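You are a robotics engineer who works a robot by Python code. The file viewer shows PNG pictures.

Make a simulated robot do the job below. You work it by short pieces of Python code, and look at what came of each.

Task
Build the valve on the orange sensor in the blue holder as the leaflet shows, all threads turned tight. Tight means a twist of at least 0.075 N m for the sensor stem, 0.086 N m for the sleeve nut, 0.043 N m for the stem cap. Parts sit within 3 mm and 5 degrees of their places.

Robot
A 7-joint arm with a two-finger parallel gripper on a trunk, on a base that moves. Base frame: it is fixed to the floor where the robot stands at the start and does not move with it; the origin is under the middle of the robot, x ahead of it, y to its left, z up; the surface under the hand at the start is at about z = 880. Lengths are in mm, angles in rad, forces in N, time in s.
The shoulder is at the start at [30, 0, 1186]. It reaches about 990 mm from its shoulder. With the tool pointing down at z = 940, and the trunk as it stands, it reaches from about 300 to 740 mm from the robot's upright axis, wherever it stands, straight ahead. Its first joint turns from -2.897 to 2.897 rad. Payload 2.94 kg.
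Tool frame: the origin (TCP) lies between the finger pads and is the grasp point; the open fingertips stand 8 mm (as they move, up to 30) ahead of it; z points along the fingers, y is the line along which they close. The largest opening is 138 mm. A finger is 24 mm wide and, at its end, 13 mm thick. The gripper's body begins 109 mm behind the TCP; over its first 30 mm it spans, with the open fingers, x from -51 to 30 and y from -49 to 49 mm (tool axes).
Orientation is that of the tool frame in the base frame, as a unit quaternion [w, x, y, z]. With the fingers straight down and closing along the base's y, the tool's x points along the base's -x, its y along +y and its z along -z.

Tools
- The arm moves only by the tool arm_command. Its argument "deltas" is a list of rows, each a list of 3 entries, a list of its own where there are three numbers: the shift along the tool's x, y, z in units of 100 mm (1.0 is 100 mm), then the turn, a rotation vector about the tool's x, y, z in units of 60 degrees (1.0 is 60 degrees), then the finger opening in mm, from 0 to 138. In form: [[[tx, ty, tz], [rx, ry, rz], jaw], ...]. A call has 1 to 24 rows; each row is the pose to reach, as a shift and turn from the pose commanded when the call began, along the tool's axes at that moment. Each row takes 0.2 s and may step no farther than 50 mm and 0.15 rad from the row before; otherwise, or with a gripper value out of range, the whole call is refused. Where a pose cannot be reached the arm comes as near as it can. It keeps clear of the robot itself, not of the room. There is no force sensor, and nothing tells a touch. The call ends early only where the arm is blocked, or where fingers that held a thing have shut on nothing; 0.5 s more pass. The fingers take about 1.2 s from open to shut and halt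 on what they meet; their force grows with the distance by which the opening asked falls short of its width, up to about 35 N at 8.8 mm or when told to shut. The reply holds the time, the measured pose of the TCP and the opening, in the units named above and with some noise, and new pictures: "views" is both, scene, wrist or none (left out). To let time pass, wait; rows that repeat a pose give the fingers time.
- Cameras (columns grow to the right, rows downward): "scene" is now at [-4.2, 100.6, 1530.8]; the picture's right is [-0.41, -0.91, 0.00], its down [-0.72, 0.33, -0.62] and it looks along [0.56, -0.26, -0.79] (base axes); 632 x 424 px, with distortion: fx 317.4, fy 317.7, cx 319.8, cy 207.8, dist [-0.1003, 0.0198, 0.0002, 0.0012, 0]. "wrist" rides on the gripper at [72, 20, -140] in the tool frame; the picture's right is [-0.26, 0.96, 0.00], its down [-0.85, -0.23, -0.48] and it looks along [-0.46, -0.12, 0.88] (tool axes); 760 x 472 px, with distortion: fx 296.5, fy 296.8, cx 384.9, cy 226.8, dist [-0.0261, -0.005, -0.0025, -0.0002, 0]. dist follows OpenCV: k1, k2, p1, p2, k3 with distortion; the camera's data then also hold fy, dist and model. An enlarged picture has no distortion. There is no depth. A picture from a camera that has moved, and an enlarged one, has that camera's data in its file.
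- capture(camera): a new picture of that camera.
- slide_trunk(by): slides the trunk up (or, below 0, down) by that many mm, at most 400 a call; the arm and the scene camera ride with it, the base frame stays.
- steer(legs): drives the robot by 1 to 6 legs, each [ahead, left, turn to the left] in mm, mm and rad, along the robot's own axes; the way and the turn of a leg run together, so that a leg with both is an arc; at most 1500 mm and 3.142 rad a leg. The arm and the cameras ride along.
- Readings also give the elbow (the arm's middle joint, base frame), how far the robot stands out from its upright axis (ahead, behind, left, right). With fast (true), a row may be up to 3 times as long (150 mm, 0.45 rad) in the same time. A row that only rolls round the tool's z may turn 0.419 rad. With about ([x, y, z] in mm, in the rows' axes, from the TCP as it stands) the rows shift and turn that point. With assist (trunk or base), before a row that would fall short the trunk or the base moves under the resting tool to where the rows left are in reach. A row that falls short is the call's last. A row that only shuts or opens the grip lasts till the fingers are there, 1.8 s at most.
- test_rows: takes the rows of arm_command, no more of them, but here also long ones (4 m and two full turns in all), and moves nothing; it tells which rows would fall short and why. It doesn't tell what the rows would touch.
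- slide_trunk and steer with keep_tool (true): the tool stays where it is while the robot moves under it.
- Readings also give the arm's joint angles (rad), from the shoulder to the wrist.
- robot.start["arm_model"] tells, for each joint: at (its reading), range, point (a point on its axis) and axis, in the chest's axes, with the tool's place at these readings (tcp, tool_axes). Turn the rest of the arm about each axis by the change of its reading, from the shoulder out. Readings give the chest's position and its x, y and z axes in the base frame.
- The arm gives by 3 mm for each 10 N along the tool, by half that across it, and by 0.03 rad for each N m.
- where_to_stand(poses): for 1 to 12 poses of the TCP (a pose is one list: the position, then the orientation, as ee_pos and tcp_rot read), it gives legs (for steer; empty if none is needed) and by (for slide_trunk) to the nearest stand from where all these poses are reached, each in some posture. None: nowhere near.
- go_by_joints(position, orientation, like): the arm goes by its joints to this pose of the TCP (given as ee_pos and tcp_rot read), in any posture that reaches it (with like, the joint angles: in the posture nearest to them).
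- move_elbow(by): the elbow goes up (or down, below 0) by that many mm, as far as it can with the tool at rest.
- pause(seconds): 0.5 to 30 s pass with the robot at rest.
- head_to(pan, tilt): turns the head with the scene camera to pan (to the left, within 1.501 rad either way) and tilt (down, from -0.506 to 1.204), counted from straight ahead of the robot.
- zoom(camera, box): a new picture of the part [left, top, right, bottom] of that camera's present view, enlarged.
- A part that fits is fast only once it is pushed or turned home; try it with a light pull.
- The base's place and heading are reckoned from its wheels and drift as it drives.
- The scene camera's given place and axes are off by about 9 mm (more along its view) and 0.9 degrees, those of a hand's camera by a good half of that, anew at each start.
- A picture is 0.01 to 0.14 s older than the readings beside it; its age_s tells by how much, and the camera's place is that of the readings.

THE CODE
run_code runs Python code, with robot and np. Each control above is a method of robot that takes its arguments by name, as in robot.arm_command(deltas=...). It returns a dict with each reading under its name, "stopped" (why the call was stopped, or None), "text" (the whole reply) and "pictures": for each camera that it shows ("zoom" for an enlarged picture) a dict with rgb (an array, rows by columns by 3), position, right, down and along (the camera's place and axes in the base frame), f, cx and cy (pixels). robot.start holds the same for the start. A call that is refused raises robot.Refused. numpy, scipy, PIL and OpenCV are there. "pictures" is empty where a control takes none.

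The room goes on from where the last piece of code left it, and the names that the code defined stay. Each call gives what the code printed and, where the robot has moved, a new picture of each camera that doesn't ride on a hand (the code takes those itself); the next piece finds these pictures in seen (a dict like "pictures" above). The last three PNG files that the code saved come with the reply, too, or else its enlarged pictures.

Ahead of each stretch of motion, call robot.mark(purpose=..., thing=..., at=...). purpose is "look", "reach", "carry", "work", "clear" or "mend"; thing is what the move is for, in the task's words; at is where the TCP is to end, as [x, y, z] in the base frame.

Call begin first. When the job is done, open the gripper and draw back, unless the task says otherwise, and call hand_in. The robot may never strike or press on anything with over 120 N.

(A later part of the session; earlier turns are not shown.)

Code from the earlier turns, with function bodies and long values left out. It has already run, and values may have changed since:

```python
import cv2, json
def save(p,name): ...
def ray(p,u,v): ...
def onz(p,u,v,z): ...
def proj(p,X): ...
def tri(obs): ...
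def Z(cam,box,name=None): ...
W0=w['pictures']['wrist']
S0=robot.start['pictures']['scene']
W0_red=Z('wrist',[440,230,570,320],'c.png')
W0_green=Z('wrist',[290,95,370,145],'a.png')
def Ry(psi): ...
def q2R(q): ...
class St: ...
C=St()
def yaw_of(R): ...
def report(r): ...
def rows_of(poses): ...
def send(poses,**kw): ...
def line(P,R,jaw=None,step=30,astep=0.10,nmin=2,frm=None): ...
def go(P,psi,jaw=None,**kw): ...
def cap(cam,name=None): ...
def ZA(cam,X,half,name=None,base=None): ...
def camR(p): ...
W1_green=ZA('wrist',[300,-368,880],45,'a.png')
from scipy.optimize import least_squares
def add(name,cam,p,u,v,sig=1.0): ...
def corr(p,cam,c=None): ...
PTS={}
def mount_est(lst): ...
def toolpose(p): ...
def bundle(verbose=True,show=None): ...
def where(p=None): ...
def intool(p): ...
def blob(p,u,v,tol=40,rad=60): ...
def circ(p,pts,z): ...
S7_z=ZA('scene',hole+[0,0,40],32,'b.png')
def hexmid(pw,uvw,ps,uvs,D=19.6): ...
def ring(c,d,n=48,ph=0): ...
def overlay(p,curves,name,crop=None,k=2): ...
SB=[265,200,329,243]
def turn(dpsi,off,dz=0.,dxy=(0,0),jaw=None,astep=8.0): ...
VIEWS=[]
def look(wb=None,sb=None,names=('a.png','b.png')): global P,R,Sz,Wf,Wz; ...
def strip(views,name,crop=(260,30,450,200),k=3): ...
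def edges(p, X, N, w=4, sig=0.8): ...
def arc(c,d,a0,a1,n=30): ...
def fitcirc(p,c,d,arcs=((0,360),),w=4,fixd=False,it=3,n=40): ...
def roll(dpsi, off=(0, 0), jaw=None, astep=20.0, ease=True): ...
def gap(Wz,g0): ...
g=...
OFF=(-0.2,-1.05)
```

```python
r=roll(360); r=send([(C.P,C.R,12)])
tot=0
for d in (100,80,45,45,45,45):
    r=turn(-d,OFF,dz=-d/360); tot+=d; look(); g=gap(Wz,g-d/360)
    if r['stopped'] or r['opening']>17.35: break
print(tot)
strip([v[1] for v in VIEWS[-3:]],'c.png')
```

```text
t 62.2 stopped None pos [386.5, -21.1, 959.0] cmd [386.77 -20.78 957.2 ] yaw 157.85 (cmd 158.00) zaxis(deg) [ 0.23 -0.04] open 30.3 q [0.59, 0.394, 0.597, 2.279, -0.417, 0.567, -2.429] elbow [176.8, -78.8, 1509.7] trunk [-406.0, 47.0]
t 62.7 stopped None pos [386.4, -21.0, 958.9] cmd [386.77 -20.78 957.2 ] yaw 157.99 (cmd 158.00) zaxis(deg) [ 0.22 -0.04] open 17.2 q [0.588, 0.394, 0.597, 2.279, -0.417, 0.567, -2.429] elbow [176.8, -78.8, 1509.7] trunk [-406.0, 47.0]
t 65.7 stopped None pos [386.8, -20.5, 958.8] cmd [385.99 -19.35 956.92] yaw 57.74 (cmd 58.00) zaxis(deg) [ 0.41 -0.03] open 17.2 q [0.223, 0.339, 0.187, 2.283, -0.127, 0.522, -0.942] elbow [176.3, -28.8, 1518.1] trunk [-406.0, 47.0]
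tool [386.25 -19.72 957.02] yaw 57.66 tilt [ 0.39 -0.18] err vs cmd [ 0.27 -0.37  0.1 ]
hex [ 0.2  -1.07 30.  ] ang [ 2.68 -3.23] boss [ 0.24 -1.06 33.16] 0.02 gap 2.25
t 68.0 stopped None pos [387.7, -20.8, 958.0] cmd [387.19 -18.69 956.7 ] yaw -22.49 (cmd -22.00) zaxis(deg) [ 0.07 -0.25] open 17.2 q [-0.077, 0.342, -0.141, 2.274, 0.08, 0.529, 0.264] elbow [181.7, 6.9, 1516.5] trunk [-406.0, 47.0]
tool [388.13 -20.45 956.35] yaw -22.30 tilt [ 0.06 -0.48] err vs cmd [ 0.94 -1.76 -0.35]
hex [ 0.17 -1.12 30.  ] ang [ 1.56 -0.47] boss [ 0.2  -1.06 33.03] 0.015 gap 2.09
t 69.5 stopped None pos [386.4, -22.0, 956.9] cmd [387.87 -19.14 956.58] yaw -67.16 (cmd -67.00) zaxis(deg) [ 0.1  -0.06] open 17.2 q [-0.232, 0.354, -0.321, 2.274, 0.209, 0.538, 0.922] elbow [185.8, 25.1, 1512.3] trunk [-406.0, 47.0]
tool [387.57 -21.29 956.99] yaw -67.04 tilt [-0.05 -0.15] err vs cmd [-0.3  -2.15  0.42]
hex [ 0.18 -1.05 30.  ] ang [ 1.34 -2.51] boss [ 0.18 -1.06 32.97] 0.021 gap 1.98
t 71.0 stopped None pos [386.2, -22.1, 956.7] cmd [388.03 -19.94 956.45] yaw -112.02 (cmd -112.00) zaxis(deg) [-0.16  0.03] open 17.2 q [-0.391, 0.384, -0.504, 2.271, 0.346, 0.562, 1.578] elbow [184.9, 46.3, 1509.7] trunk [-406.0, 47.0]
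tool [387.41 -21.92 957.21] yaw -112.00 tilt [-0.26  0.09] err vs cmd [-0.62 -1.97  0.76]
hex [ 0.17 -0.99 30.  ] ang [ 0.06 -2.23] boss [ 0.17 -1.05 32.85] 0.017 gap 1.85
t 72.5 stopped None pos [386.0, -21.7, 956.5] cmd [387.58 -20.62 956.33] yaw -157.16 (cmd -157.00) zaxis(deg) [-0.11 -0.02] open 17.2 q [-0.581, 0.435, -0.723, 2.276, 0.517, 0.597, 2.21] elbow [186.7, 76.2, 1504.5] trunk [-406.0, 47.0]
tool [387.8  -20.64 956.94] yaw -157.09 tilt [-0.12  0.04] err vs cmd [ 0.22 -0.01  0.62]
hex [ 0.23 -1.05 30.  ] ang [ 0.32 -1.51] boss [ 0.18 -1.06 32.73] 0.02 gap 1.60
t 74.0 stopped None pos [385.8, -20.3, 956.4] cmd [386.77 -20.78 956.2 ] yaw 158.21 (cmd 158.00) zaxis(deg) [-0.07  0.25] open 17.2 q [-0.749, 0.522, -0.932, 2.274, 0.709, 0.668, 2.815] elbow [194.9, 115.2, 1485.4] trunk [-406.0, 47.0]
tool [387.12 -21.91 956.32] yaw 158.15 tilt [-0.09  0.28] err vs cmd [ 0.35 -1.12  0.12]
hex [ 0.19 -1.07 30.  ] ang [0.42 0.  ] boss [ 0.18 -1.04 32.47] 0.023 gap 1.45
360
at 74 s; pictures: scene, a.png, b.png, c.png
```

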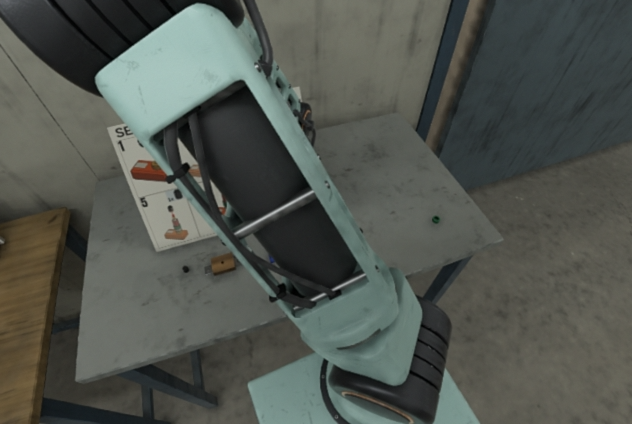

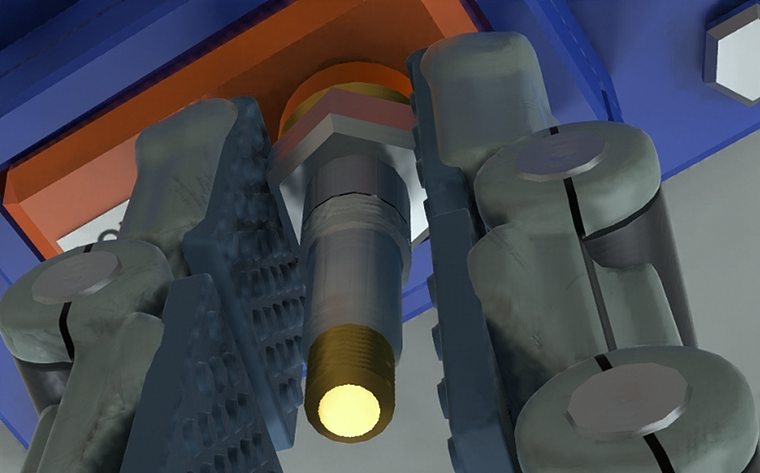

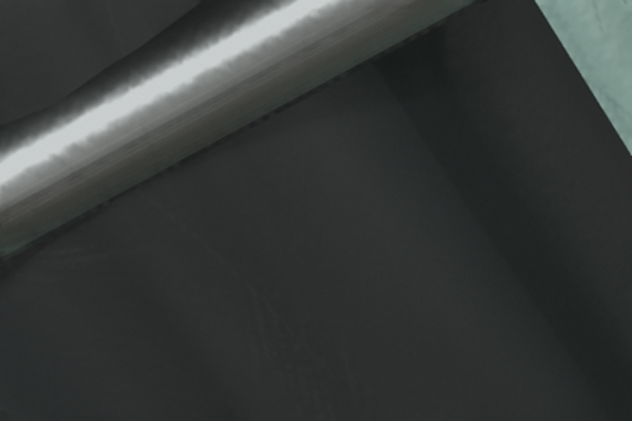

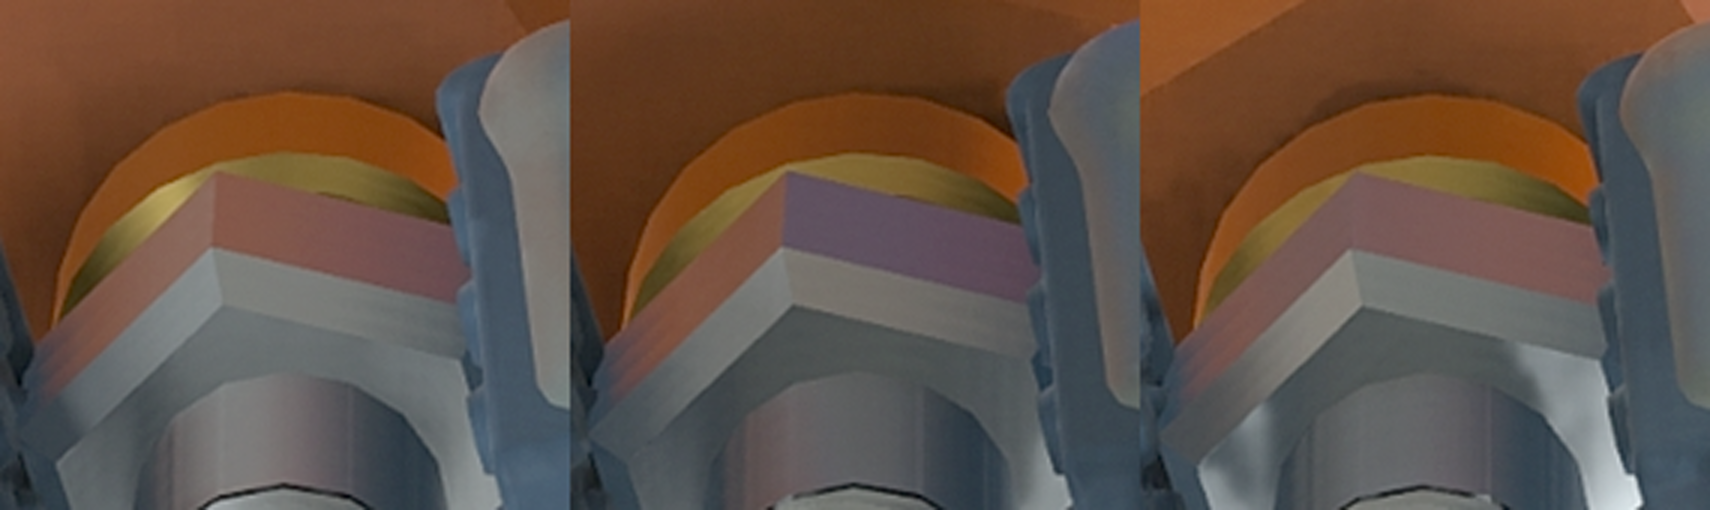

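```python
r=send([(C.P,C.R,30)]); r=roll(360); r=send([(C.P,C.R,12)]); o0=r['opening']
tot=0
for d in (45,)*8:
    r=turn(-d,OFF,dz=-d/360); tot+=d; look(); g=gap(Wz,g-d/360)
    if r['stopped'] or r['opening']>o0+0.25: break
print(tot)
strip([v[1] for v in VIEWS[-3:]],'c.png')
```

```text
t 74.5 stopped None pos [386.1, -20.4, 956.5] cmd [386.77 -20.78 956.2 ] yaw 158.10 (cmd 158.00) zaxis(deg) [0.25 0.07] open 30.2 q [-0.754, 0.517, -0.932, 2.281, 0.709, 0.656, 2.817] elbow [191.9, 113.9, 1488.1] trunk [-406.0, 47.0]
t 78.8 stopped None pos [385.6, -19.9, 956.4] cmd [386.77 -20.78 956.2 ] yaw 158.32 (cmd 158.00) zaxis(deg) [ 0.09 -0.13] open 30.2 q [0.565, 0.393, 0.572, 2.281, -0.407, 0.56, -2.443] elbow [177.8, -71.2, 1507.5] trunk [-406.0, 47.0]
t 79.3 stopped None pos [385.6, -20.0, 956.3] cmd [386.77 -20.78 956.2 ] yaw 157.85 (cmd 158.00) zaxis(deg) [ 0.07 -0.25] open 17.1 q [0.564, 0.391, 0.569, 2.281, -0.405, 0.56, -2.436] elbow [177.8, -71.2, 1507.5] trunk [-406.0, 47.0]
t 80.9 stopped None pos [385.7, -20.4, 956.2] cmd [386.09 -20.33 956.08] yaw 113.00 (cmd 113.00) zaxis(deg) [ 0.35 -0.09] open 19.3 q [0.405, 0.36, 0.387, 2.283, -0.267, 0.532, -1.78] elbow [180.3, -49.1, 1511.3] trunk [-406.0, 47.0]
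tool [386.74 -19.64 956.85] yaw 112.87 tilt [0.42 0.01] err vs cmd [0.64 0.69 0.78]
hex [ 0.4  -0.85 30.  ] ang [-4.27 -4.75] boss [ 0.3  -1.09 32.33] 0.017 gap 1.05
45
at 81 s; pictures: scene, a.png, b.png, c.png
```

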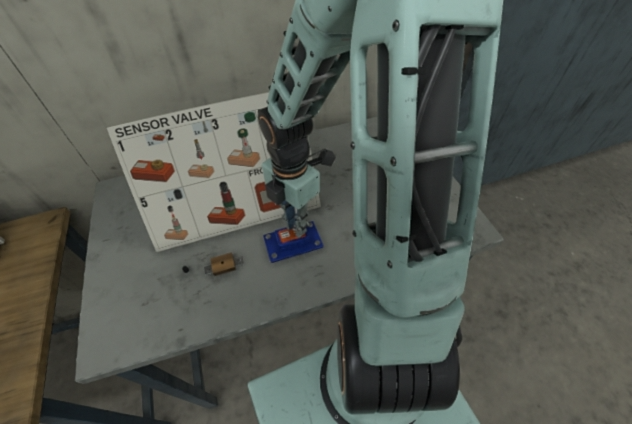

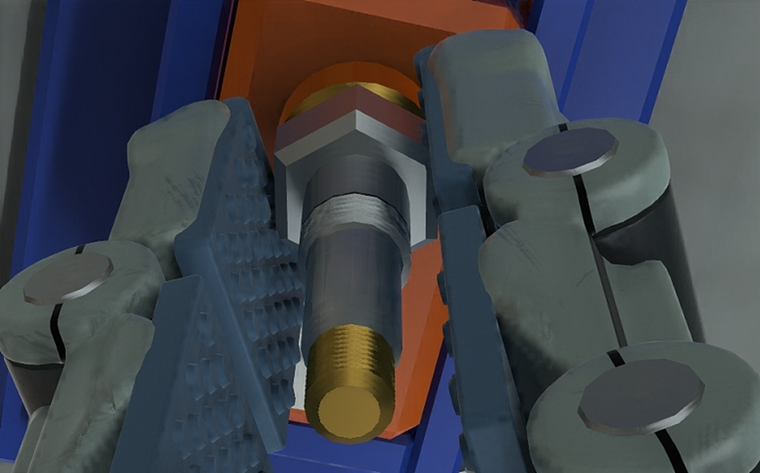

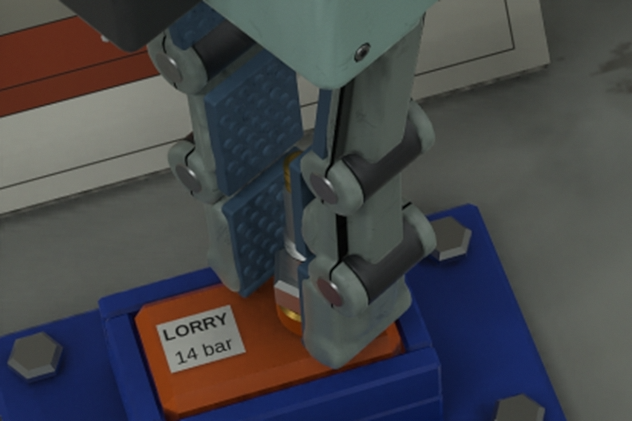

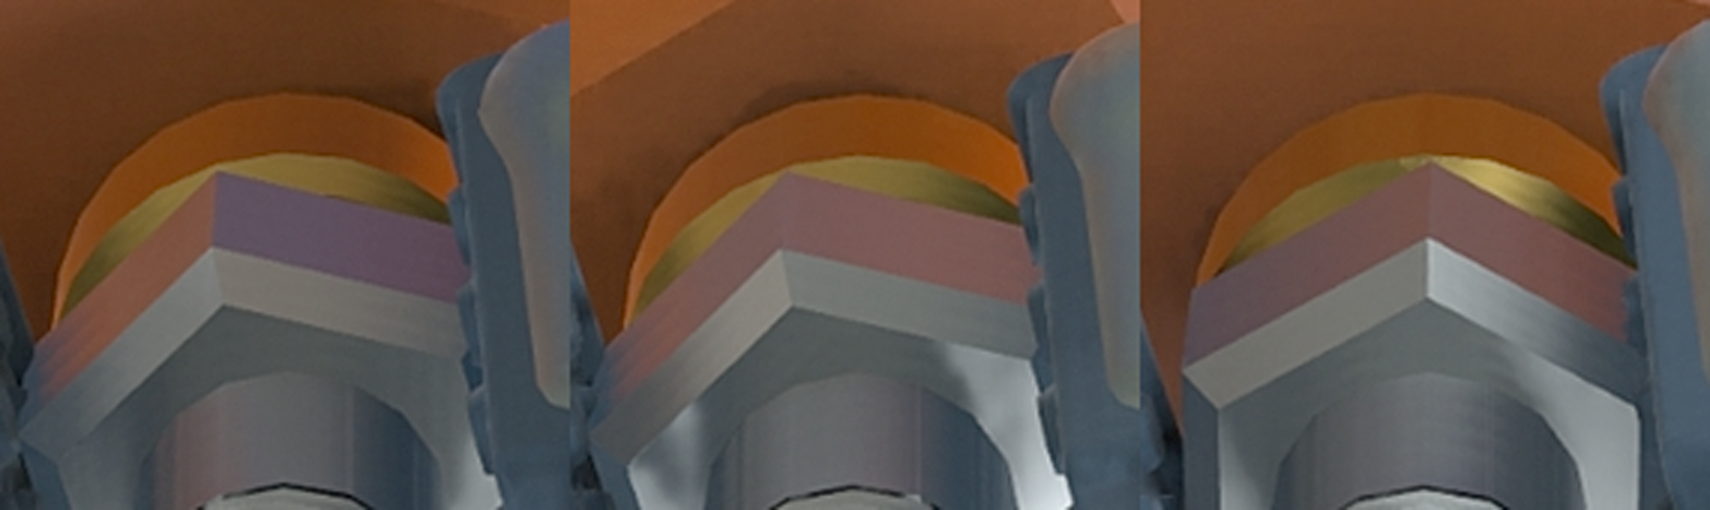

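```python
def hexfit(p,c,af,ph,faces,w=4,tr=3.2,it=3):
    # ph: direction of a corner (deg); faces: indices k, normal at ph+30+60k
    c=np.array(c,float)
    for i in range(it):
        Qs=[];ks=[]
        for k in faces:
            a=np.radians(ph+30+60*k); n=np.array([np.cos(a),np.sin(a),0]); t=np.array([-n[1],n[0],0])
            X=c+af/2*n+np.linspace(-tr,tr,20)[:,None]*t; uv,st=edges(p,X,X+n,w if i==0 else 2.5)
            Qs+= [onz(p,u,v,c[2])[:2] for u,v in uv]; ks+=[k]*20
        Qs=np.array(Qs);ks=np.array(ks)
        def f(x):
            a=np.radians(x[2]+30+60*ks); return (Qs[:,0]-x[0])*np.cos(a)+(Qs[:,1]-x[1])*np.sin(a)-af/2
        s=least_squares(f,[c[0],c[1],ph],loss='cauchy',f_scale=0.05); c[:2]=s.x[:2]; ph=s.x[2]
    return c,round(float(ph),2),round(float(np.median(abs(f(s.x)))),3)
for v in VIEWS[-4:-1]: print(hexfit(intool(v[1]),[0.2,-1.05,23],17,0,[0,-1]))
print(hexfit(intool(Wz),[0.3,-1.05,23],17,14,[0,-1]))
for v in (VIEWS[0],VIEWS[3],VIEWS[8],VIEWS[-1]): print(sens_ang(v[2]))
print(sens_ang(S7_z))
```

```text
(array([ 0.22, -1.11, 23.  ]), 0.04, 0.006)
(array([ 0.22, -1.11, 23.  ]), 0.13, 0.004)
(array([ 0.17, -1.12, 23.  ]), -0.18, 0.006)
(array([ 0.2 , -1.15, 23.  ]), 15.78, 0.005)
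Traceback (most recent call last):
  File "code35", line 18, in <module>
    for v in (VIEWS[0],VIEWS[3],VIEWS[8],VIEWS[-1]): print(sens_ang(v[2]))
                                                           ^^^^^^^^
NameError: name 'sens_ang' is not defined
at 81 s; pictures: none, as the robot has not moved
```

```python
p=corr(W0_green,'w'); G=PTS['green']; print(G)
print('ring top outer',fitcirc(p,onz(p,345,239,G[2]),19,w=6),'chamfer',fitcirc(p,onz(p,345,239,G[2]),12.7,w=4))
p1=corr(W1_green,'w'); a=onz(p1,413,277,G[2]); 
from scipy.optimize import brentq
print('height',brentq(lambda h:np.linalg.norm(onz(p1,546,328,G[2]-h)[:2]-a[:2])-10,4,20))
robot.mark(purpose='clear',thing='sensor stem',at=[387,-21,1018])
r=send([(C.P,C.R,32)]+line([C.P[0],C.P[1],1018],C.R,36,step=18,frm=(C.P,C.R,32)))
W10=cap('wrist'); P,R=where(W10); W10_z=ZA('wrist',[387,-20,950],63,'a.png'); S10_z=Z('scene',SB,'b.png')
robot.mark(purpose='reach',thing='green ring',at=[295,-365,908])
r=send(line([370,-85,1018],Ry(112),36,step=25)+line([295,-365,945],Ry(108),36,step=30,frm=(np.array([370,-85,1018.]),Ry(112),36)))
W11=cap('wrist'); P,R=where(W11); W11_z=ZA('wrist',G,63,'c.png')
```

```text
[ 296.66 -365.34  883.96]
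ring top outer (array([ 296.34, -365.33,  883.96]), 19.02, 0.021) chamfer (array([ 295.91, -365.66,  883.96]), 11.97, 0.128)
height 8.39256746237325
t 82.8 stopped None pos [386.7, -20.5, 1019.0] cmd [ 386.09  -20.33 1018.  ] yaw 113.00 (cmd 113.00) zaxis(deg) [-0.03  0.16] open 35.0 q [0.48, 0.209, 0.459, 2.239, -0.138, 0.717, -1.899] elbow [129.3, -35.3, 1533.8] trunk [-406.0, 47.0]
tool [ 386.32  -19.96 1018.72] yaw 113.07 tilt [0.06 0.1 ] err vs cmd [0.23 0.37 0.72]
t 85.9 stopped None pos [295.6, -365.4, 945.9] cmd [ 295. -365.  945.] yaw 107.98 (cmd 108.00) zaxis(deg) [-0.03  0.16] open 35.0 q [1.107, 0.55, 0.197, 1.958, -0.169, 0.651, -2.686] elbow [133.5, -190.4, 1478.1] trunk [-406.0, 47.0]
tool [ 294.64 -365.38  944.82] yaw 108.00 tilt [-0.01  0.09] err vs cmd [-0.36 -0.38 -0.18]
at 86 s; pictures: scene, a.png, b.png, c.png
```

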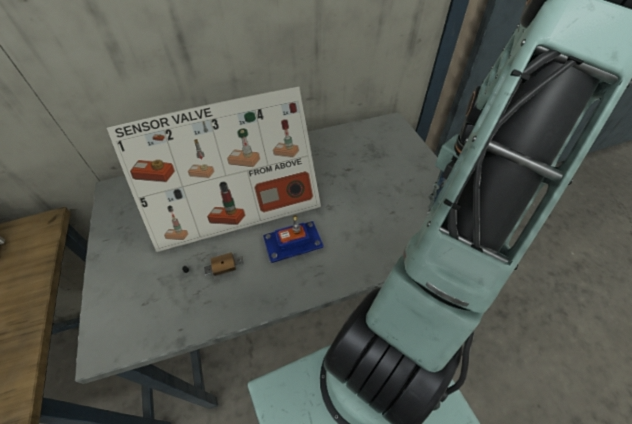

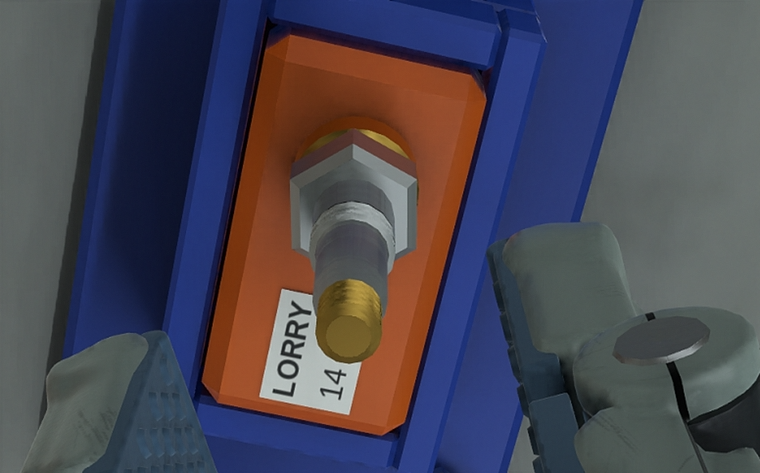

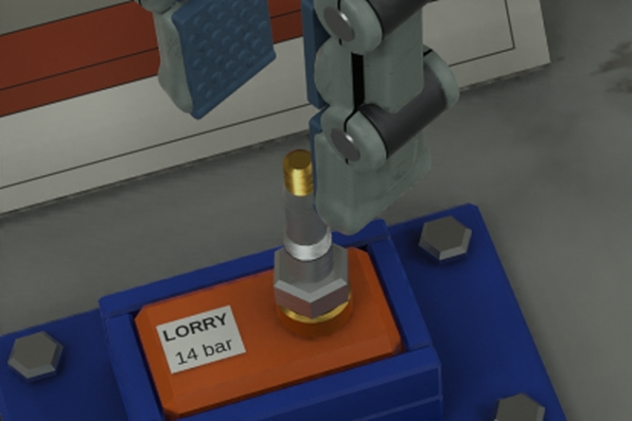

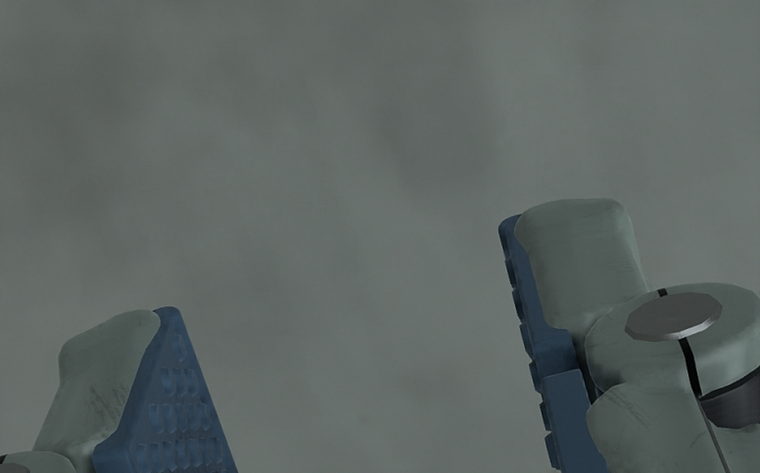

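```python
save(W11,'w.png'); print(onz(corr(S0,'s'),436,219,884), G, proj(corr(W11,'w'),G), W11_z['cx'],W11_z['cy'],W11_z['f'])
```

```text
[ 294.13 -362.98  884.  ] [ 296.66 -365.34  883.96] [[378.29 188.24]] 397.5 487.6 1785.1
at 86 s; pictures: w.png
```

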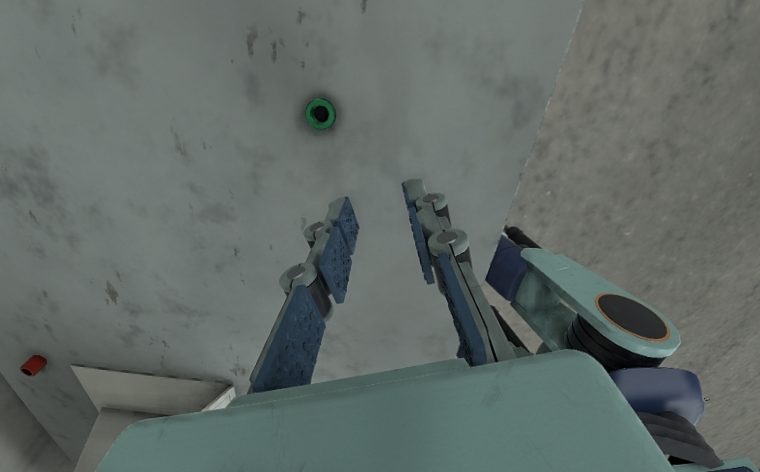

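```python
p=corr(W11,'w'); print('ring',onz(p,320,113,884)); print('red',onz(p,33,365,885),'earlier',onz(corr(W0,'w'),498,281,885))
print('table front edge',onz(p,582,0,876),onz(p,506,225,876),'earlier',onz(corr(W0,'w'),221,60,876),onz(corr(W0,'w'),400,17,876))
print('foot corner',onz(p,71,365,878),'earlier',onz(corr(W0_red,'w'),336,175,878))
W11_z=Z('wrist',[257,74,383,152],'a.png'); W11_red=Z('wrist',[0,310,250,466],'b.png')
```

```text
ring [ 336.91 -416.52  884.  ]
red [ 686.51 -135.52  885.  ] earlier [ 688.67 -135.84  885.  ]
table front edge [ 178.25 -487.76  876.  ] [ 189.32 -334.19  876.  ] earlier [ 175.9  -485.24  876.  ] [ 196.65 -221.13  876.  ]
foot corner [ 646.49 -131.68  878.  ] earlier [ 649.76 -131.28  878.  ]
at 86 s; pictures: a.png, b.png
```

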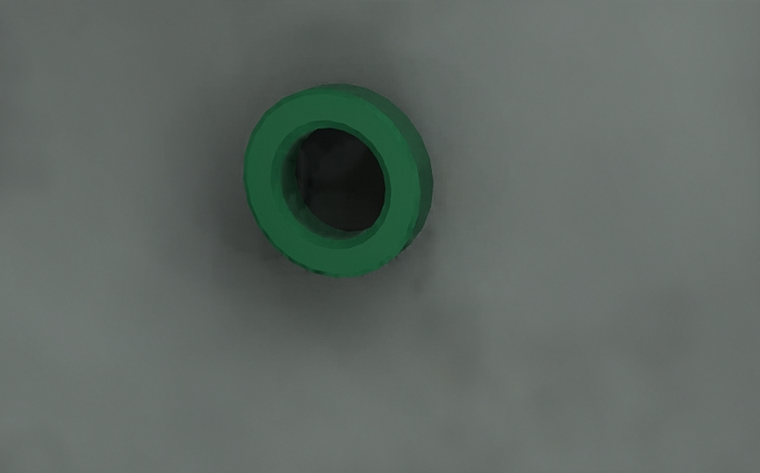

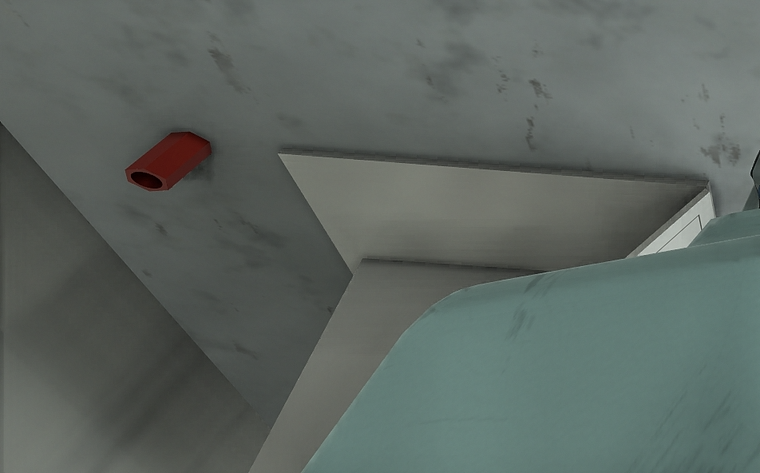

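```python
p=corr(W11_z,'w'); c11,d,e=fitcirc(p,onz(p,331,185,885),12.9,w=4); print(c11,d,e)
print('outer',fitcirc(p,c11-[0,0,.5],20,arcs=((0,150),),w=4),'bore',fitcirc(p,c11-[0,0,1],11,arcs=((170,300),),w=4))
FO=np.array([0,-1.1,0])
Rn=Ry(108); Pn=np.array([c11[0],c11[1],924])-Rn@FO
robot.mark(purpose='reach',thing='green ring',at=[float(Pn[0]),float(Pn[1]),908])
r=go(Pn,108,step=20)
W12=cap('wrist'); P,R=where(W12); W12_z=Z('wrist',[320,160,446,238],'a.png')
```

```text
[ 342.  -421.8  885. ] 12.94 0.011
outer (array([ 341.95, -421.83,  884.5 ]), 19.1, 0.026) bore (array([ 341.9, -421.9,  884. ]), 11.08, 0.016)
t 87.4 stopped None pos [341.9, -421.7, 925.3] cmd [ 340.96 -422.14  924.  ] yaw 107.98 (cmd 108.00) zaxis(deg) [-0.09  0.07] open 35.0 q [1.056, 0.731, 0.166, 1.677, -0.164, 0.749, -2.695] elbow [164.2, -231.2, 1432.2] trunk [-406.0, 47.0]
tool [ 342.6  -421.69  923.68] yaw 107.97 tilt [-0.03  0.13] err vs cmd [ 1.65  0.46 -0.32]
at 87 s; pictures: scene, a.png
```

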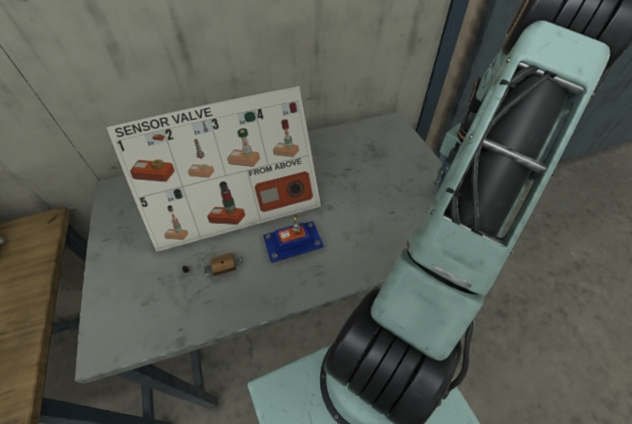

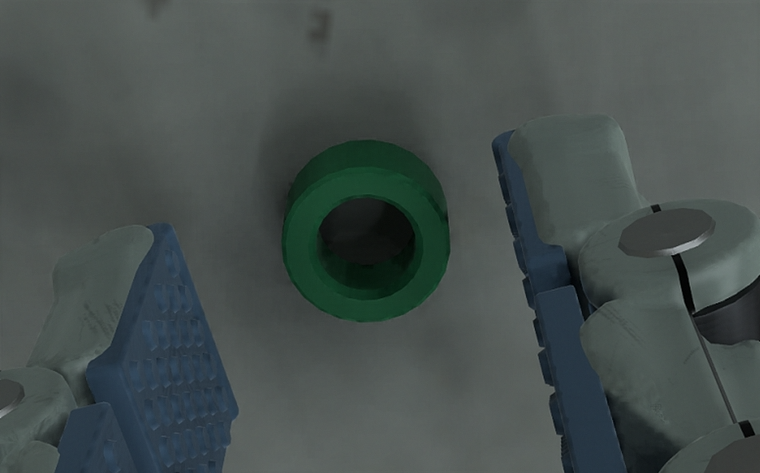

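```python
p=corr(W12_z,'w'); p11=corr(W11_z,'w')
c12,d12,e=fitcirc(p,onz(p,366,247,885),12.9,arcs=((20,200),),w=4); print(c12,d12,e)
X,e=tri([(p,*proj(p,c12)[0]),(p11,*proj(p11,c11)[0])]); print('top',X,e,R.T@(X-P))
co,do,e=fitcirc(p,X-[0,0,.5],19,arcs=((20,200),),w=4); print(co,do,e)
h=brentq(lambda h:np.linalg.norm(onz(p,366,139.5,X[2]-h)[:2]-co[:2])-do/2,4,20); print('visible height',h,'table',X[2]-h-0.5)
W12b=Z('wrist',[320,160,446,238]); print(fitcirc(corr(W12b,'w'),c12,12.9,arcs=((20,200),),w=4))
```

```text
[ 342.79 -421.08  885.  ] 12.93 0.016
top [ 342.39 -421.52  885.23] [0.5185302717121687, 0.518530271712245] [-0.13  0.16 38.44]
[ 342.8  -421.22  884.73] 19.04 0.02
visible height 9.030950255529355 table 875.7033425462465
(array([ 342.8 , -421.08,  885.  ]), 12.94, 0.015)
at 87 s; pictures: 202_zoom.png
```

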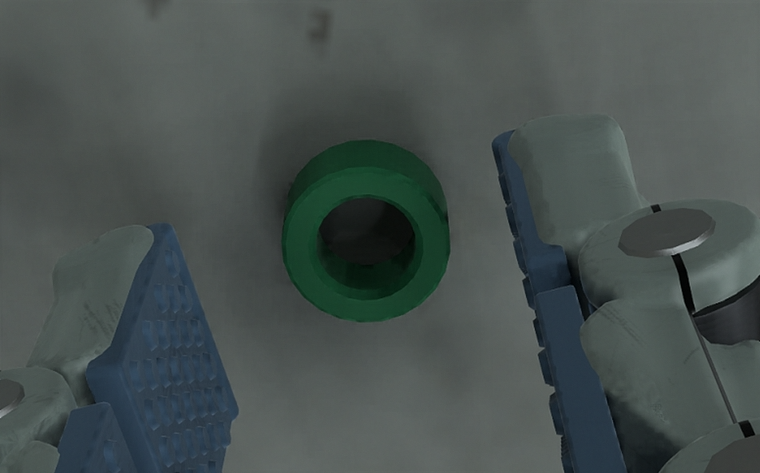

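```python
Pg=C.P+C.R@np.array([-0.25,0.7,0]); Pg[2]=908.3
r=send(line(Pg,C.R,28,step=6)+[(Pg,C.R,28),(Pg,C.R,13)])
W13=cap('wrist'); P,R=where(W13); W13_z=Z('wrist',[320,170,446,248],'a.png')
if 17.5<r['opening']<20.5:
    robot.mark(purpose='carry',thing='green ring',at=[387,-21,967])
    A=Pg+[3,20,60]; B=np.array([378,-100,1020.]); E=np.array([386.6,-20.9,1018.])
    ps_=line(A,Ry(110),step=22); ps_+=line(B,Ry(150),step=36,frm=ps_[-1]); ps_+=line(E,Ry(158),step=22,frm=ps_[-1])
    r=send(ps_)
    WB2=[320,165,446,243]; SB2=[265,194,329,237]
    look(WB2,SB2,('b.png','c.png'))
```

```text
t 88.9 stopped None pos [339.5, -421.8, 909.3] cmd [ 340.21 -422.12  908.3 ] yaw 107.98 (cmd 108.00) zaxis(deg) [ 0. -0.] open 19.6 q [1.056, 0.759, 0.162, 1.684, -0.171, 0.714, -2.691] elbow [169.8, -232.8, 1421.5] trunk [-406.0, 47.0]
tool [ 341.33 -420.48  909.47] yaw 107.95 tilt [0.01 0.05] err vs cmd [1.12 1.64 1.17]
t 92.5 stopped None pos [386.2, -20.1, 1018.9] cmd [ 386.6  -20.9 1018. ] yaw 157.99 (cmd 158.00) zaxis(deg) [ 0.11 -0.02] open 19.6 q [0.613, 0.225, 0.604, 2.239, -0.194, 0.724, -2.632] elbow [125.5, -44.7, 1527.6] trunk [-406.0, 47.0]
tool [ 387.59  -19.58 1019.27] yaw 158.09 tilt [0.24 0.02] err vs cmd [0.99 1.32 1.27]
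at 93 s; pictures: scene, a.png, b.png, c.png
```

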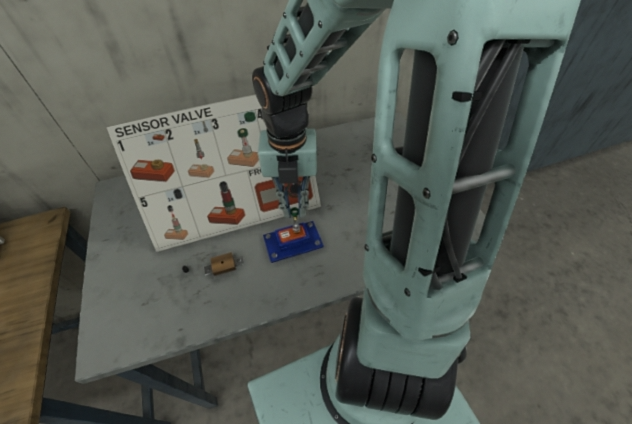

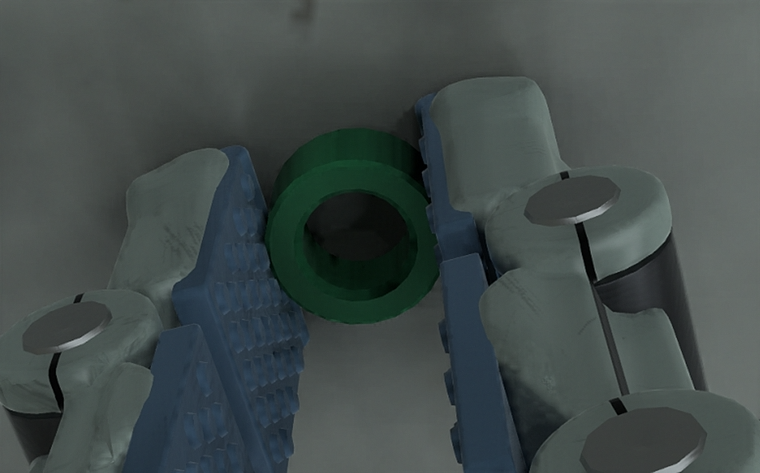

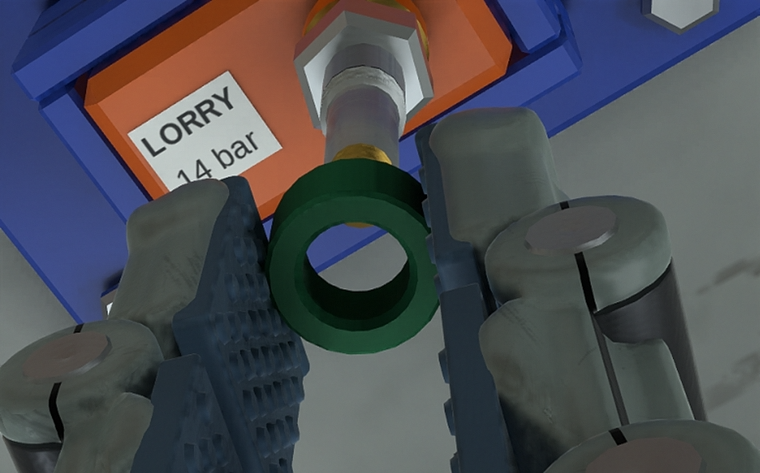

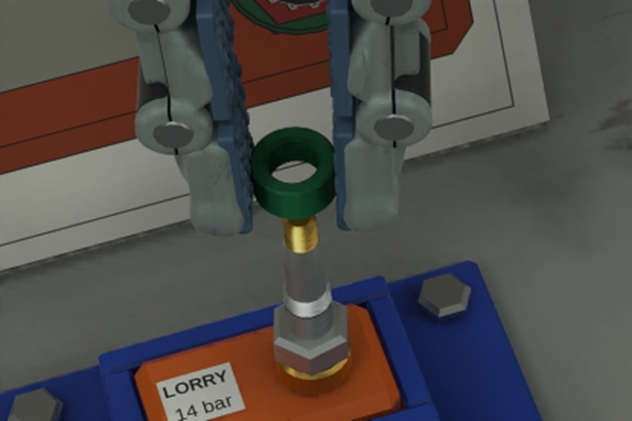

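```python
pw=corr(Wz,'w'); ps=corr(Sz,'s')
def both(cw,cs):
    X,e=tri([(pw,*proj(pw,cw)[0]),(ps,*proj(ps,cs)[0])]); return X,round(2*e[0],2)
ZH=924.7+1.35+7.0
def stemaxis(cw0=None,cs0=None,ph=157):
    cw=hexfit(pw,cw0,17,ph,[2,3]); cs=hexfit(ps,cs0,17,ph,[0,-1],w=3); print(cw,cs); return both(cw[0],cs[0])
u=np.array([np.cos(np.radians(157)),np.sin(np.radians(157)),0])
A,e=stemaxis(onz(pw,345,10,ZH)+9.8*u,onz(ps,312,354,ZH)-9.8*u); print('stem hex',A,e)
cw=fitcirc(pw,onz(pw,355,276,996),12.9,arcs=((70,250),)); cs=fitcirc(ps,onz(ps,293,163,996),19,arcs=((-80,40),),w=3); print(cw,cs)
cw2=fitcirc(pw,onz(pw,355,274,996),19,arcs=((100,220),)); print(cw2)
Gc,e=both(cw2[0],cs[0]); print('ring top',Gc,e,R.T@(Gc-P))
cv=[ring(A,19.6,6,157),ring(Gc,19),ring(Gc-[0,0,9],19),ring(A+[0,0,42.3],5)]
overlay(pw,cv,'a.png',[230,0,470,380],3);overlay(ps,cv,'b.png',[220,110,420,400],4)
print(Gc-A)
```

```text
(array([388.07, -18.76, 933.05]), 157.72, 0.004) (array([387.92, -22.59, 933.05]), 157.1, 0.013)
stem hex [387.76 -20.7  934.53] 3.53
(array([388.04, -18.28, 996.  ]), 12.98, 0.013) (array([387.59, -19.97, 996.  ]), 18.87, 0.019)
(array([388.13, -18.42, 996.  ]), 18.85, 0.019)
ring top [387.88 -19.23 996.17] 1.62 [ 0.05 -0.39 23.09]
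[ 0.12  1.48 61.65]
at 93 s; pictures: a.png, b.png
```

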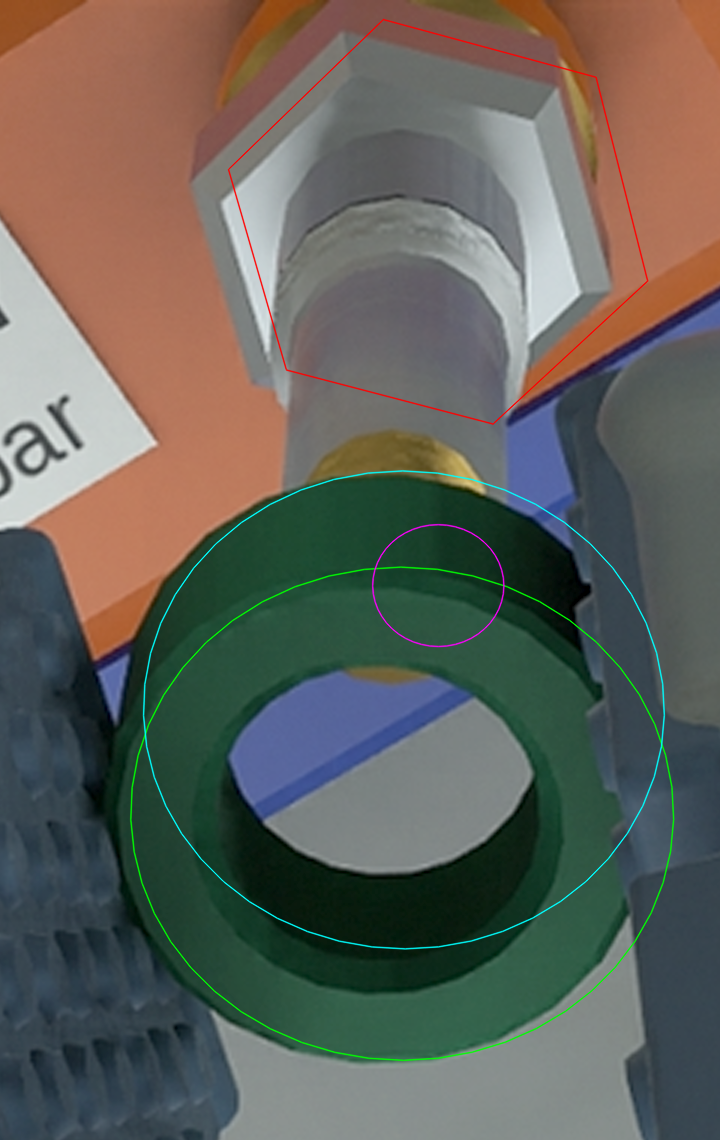

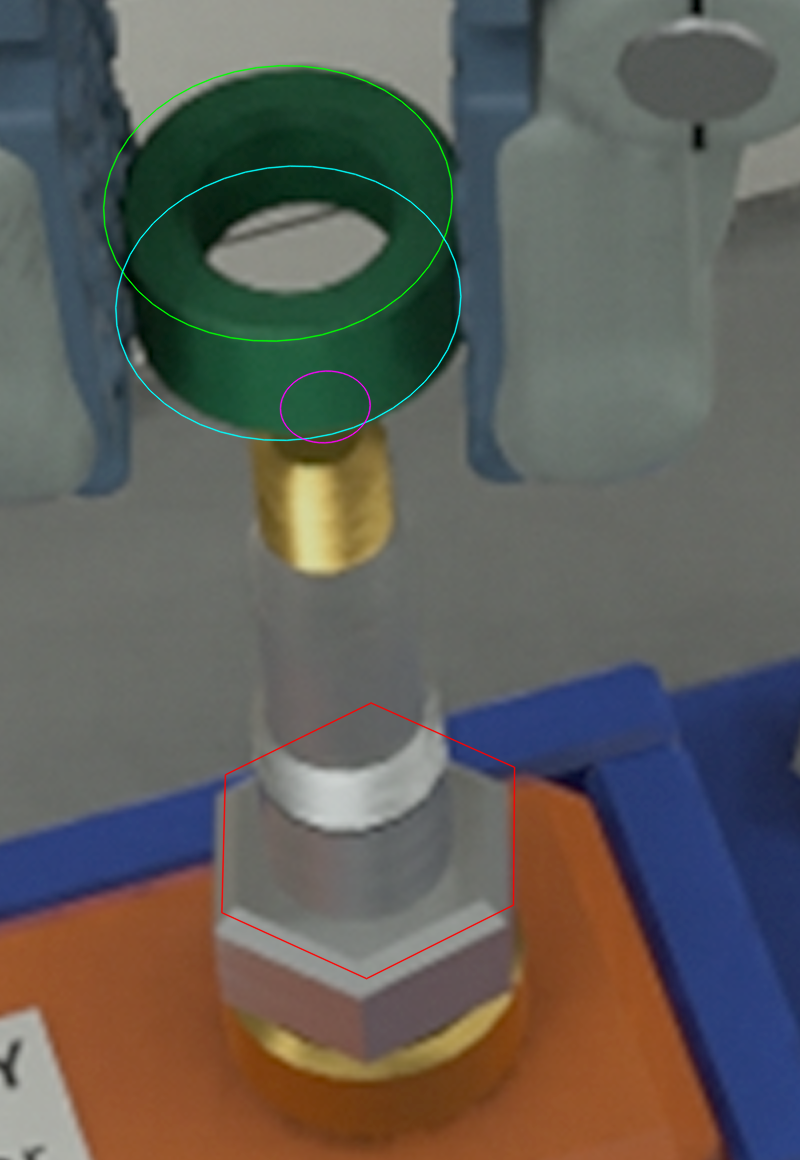

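```python
A,e=stemaxis(onz(pw,345,10,ZH)+9.8*u,onz(ps,311.3,358.6,ZH)-9.8*u); print('stem hex',A,e); print(Gc-A)
# stem profile from the last clear wrist picture
p=corr(W10_z,'w'); hx=hexfit(p,onz(p,354,141,ZH)+9.8*np.array([np.cos(np.radians(97)),np.sin(np.radians(97)),0]),17,97,[2,3]); print(hx)
for z in (973,975,977): print(z,fitcirc(p,onz(p,349,336,z),5,w=3))
p=corr(S10_z,'s'); hs=hexfit(p,onz(p,311.3,300,ZH)-9.8*u,17,157,[0,-1],w=3); print(hs)
for z in (973,975,977): print(z,onz(p,297,158,z))
p=intool(VIEWS[3][1])
for nm,v,ul,ur,z in [('tip',372,311,400,-13),('shaft',290,308.5,407,-1),('collar',250,304,415,11),('low',190,307.5,410,19)]: print(nm,np.linalg.norm(onz(p,ul,v,z)-onz(p,ur,v,z)))
```

```text
(array([388.07, -18.76, 933.05]), 157.72, 0.004) (array([387.6 , -20.05, 933.05]), 157.16, 0.01)
stem hex [387.84 -19.42 933.18] 1.37
[ 0.04  0.19 62.99]
(array([387.65, -19.85, 933.05]), 97.61, 0.004)
973 (array([387.79, -18.69, 973.  ]), 5.23, 0.014)
975 (array([387.88, -19.53, 975.  ]), 5.18, 0.014)
977 (array([387.96, -20.37, 977.  ]), 5.12, 0.014)
(array([387.56, -19.86, 933.05]), 157.28, 0.01)
973 [389.89 -20.1  973.  ]
975 [388.46 -19.65 975.  ]
977 [387.03 -19.2  977.  ]
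tip 7.773438071909942
shaft 9.141598138426042
collar 11.01532352276414
low 10.498732507681163
at 93 s; pictures: none, as the robot has not moved
```

```python
r=go([C.P[0],C.P[1]-0.3,985],158,step=7)
look()
```

```text
t 93.9 stopped None pos [386.2, -20.0, 985.8] cmd [386.6 -21.2 985. ] yaw 157.99 (cmd 158.00) zaxis(deg) [0.13 0.09] open 19.6 q [0.569, 0.309, 0.565, 2.264, -0.278, 0.632, -2.559] elbow [155.1, -55.1, 1520.0] trunk [-406.0, 47.0]
tool [386.04 -20.83 986.03] yaw 157.98 tilt [0.07 0.12] err vs cmd [-0.56  0.37  1.03]
at 94 s; pictures: scene, a.png, b.png
```

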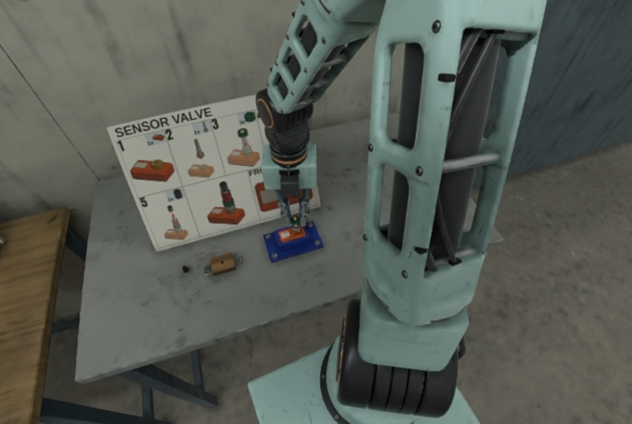

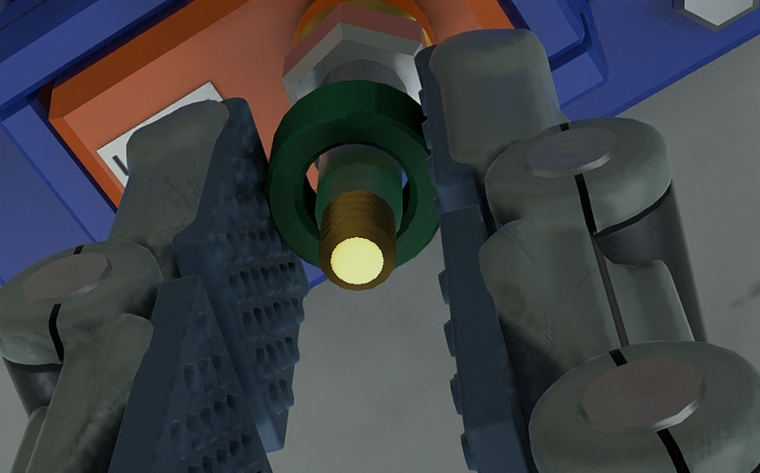

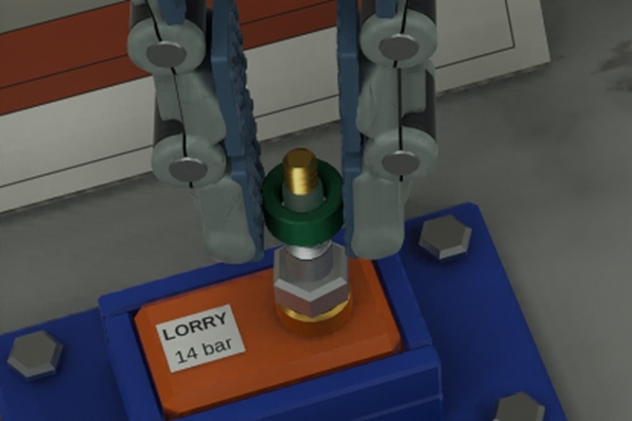

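```python
robot.mark(purpose='work',thing='green ring',at=[386.5,-21.4,964])
Pn=C.P+C.R@np.array([0.1,0.25,0]); Pn[2]=963.8
r=go(Pn,158,step=3.5)
look()
ps=corr(Sz,'s'); pw=corr(Wz,'w')
```

```text
t 95.5 stopped None pos [386.1, -21.1, 966.5] cmd [386.6  -21.47 963.8 ] yaw 157.85 (cmd 158.00) zaxis(deg) [0.13 0.09] open 19.6 q [0.539, 0.358, 0.534, 2.272, -0.326, 0.581, -2.517] elbow [169.9, -63.0, 1514.0] trunk [-406.0, 47.0]
tool [386.02 -19.7  965.37] yaw 158.06 tilt [0.12 0.12] err vs cmd [-0.58  1.77  1.57]
at 96 s; pictures: scene, a.png, b.png
```

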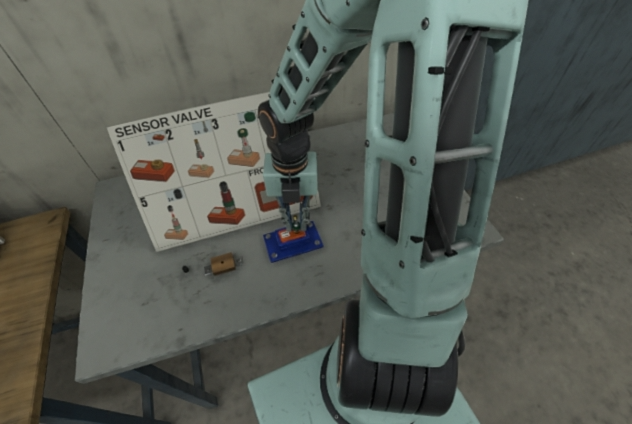

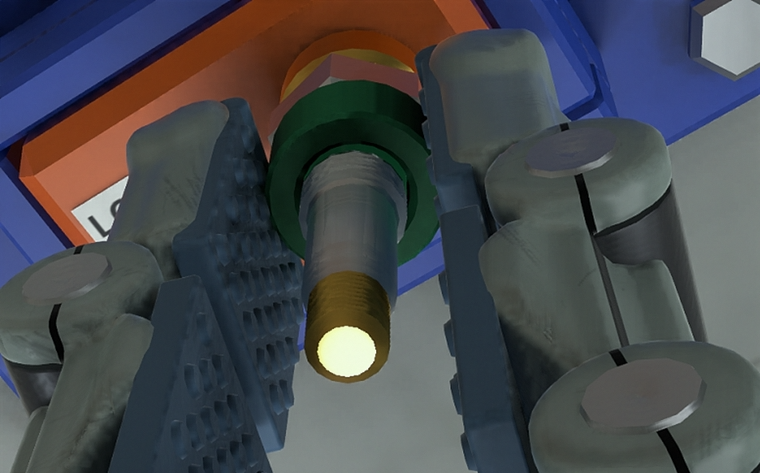

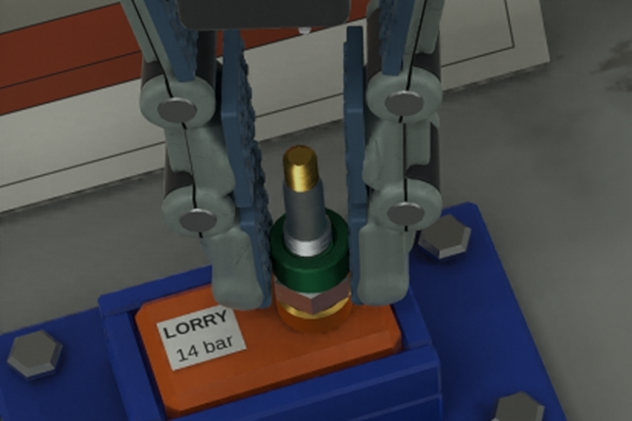

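```python
pt=intool(Wz)
hb=hexfit(pt,onz(pt,330,53,41.5)-[9.8,0,0],17,0,[0,-1],tr=2.5); print('hex bottom',hb)
for z in (-9,-8): print('top',fitcirc(pt,onz(pt,347,351,z),5.15,w=3))
print('ring top outer',fitcirc(pt,onz(pt,355,197,23.1),19,arcs=((-60,40),),fixd=True),'ring bottom',fitcirc(pt,[0,-1.1,32],19,arcs=((-60,40),),fixd=True,w=6))
hs=hexfit(ps,onz(ps,313,316,926.05)-9.8*u,17,157,[0,-1],w=3); print(hs)
A=hs[0]
cv=[ring(A,19.6,6,157),ring(A+[0,0,7],19.6,6,157),ring(A+[0,0,8.35+.4],19),ring(A+[0,0,8.35+9.4],19),ring(A+[0,0,49.6],5.15)]
overlay(ps,cv,'b.png',[240,130,390,350],5)
```

```text
hex bottom (array([-0.22, -1.46, 41.5 ]), -0.24, 0.007)
top (array([ 0.07, -1.84, -9.  ]), 5.19, 0.014)
top (array([-0.49, -2.01, -8.  ]), 5.22, 0.014)
ring top outer (array([ 0.27, -1.24, 23.1 ]), 19.0, 0.025) ring bottom (array([ 0.16, -1.14, 32.  ]), 19.0, 0.017)
(array([387.8 , -20.23, 926.05]), 161.75, 0.1)
at 96 s; pictures: b.png
```

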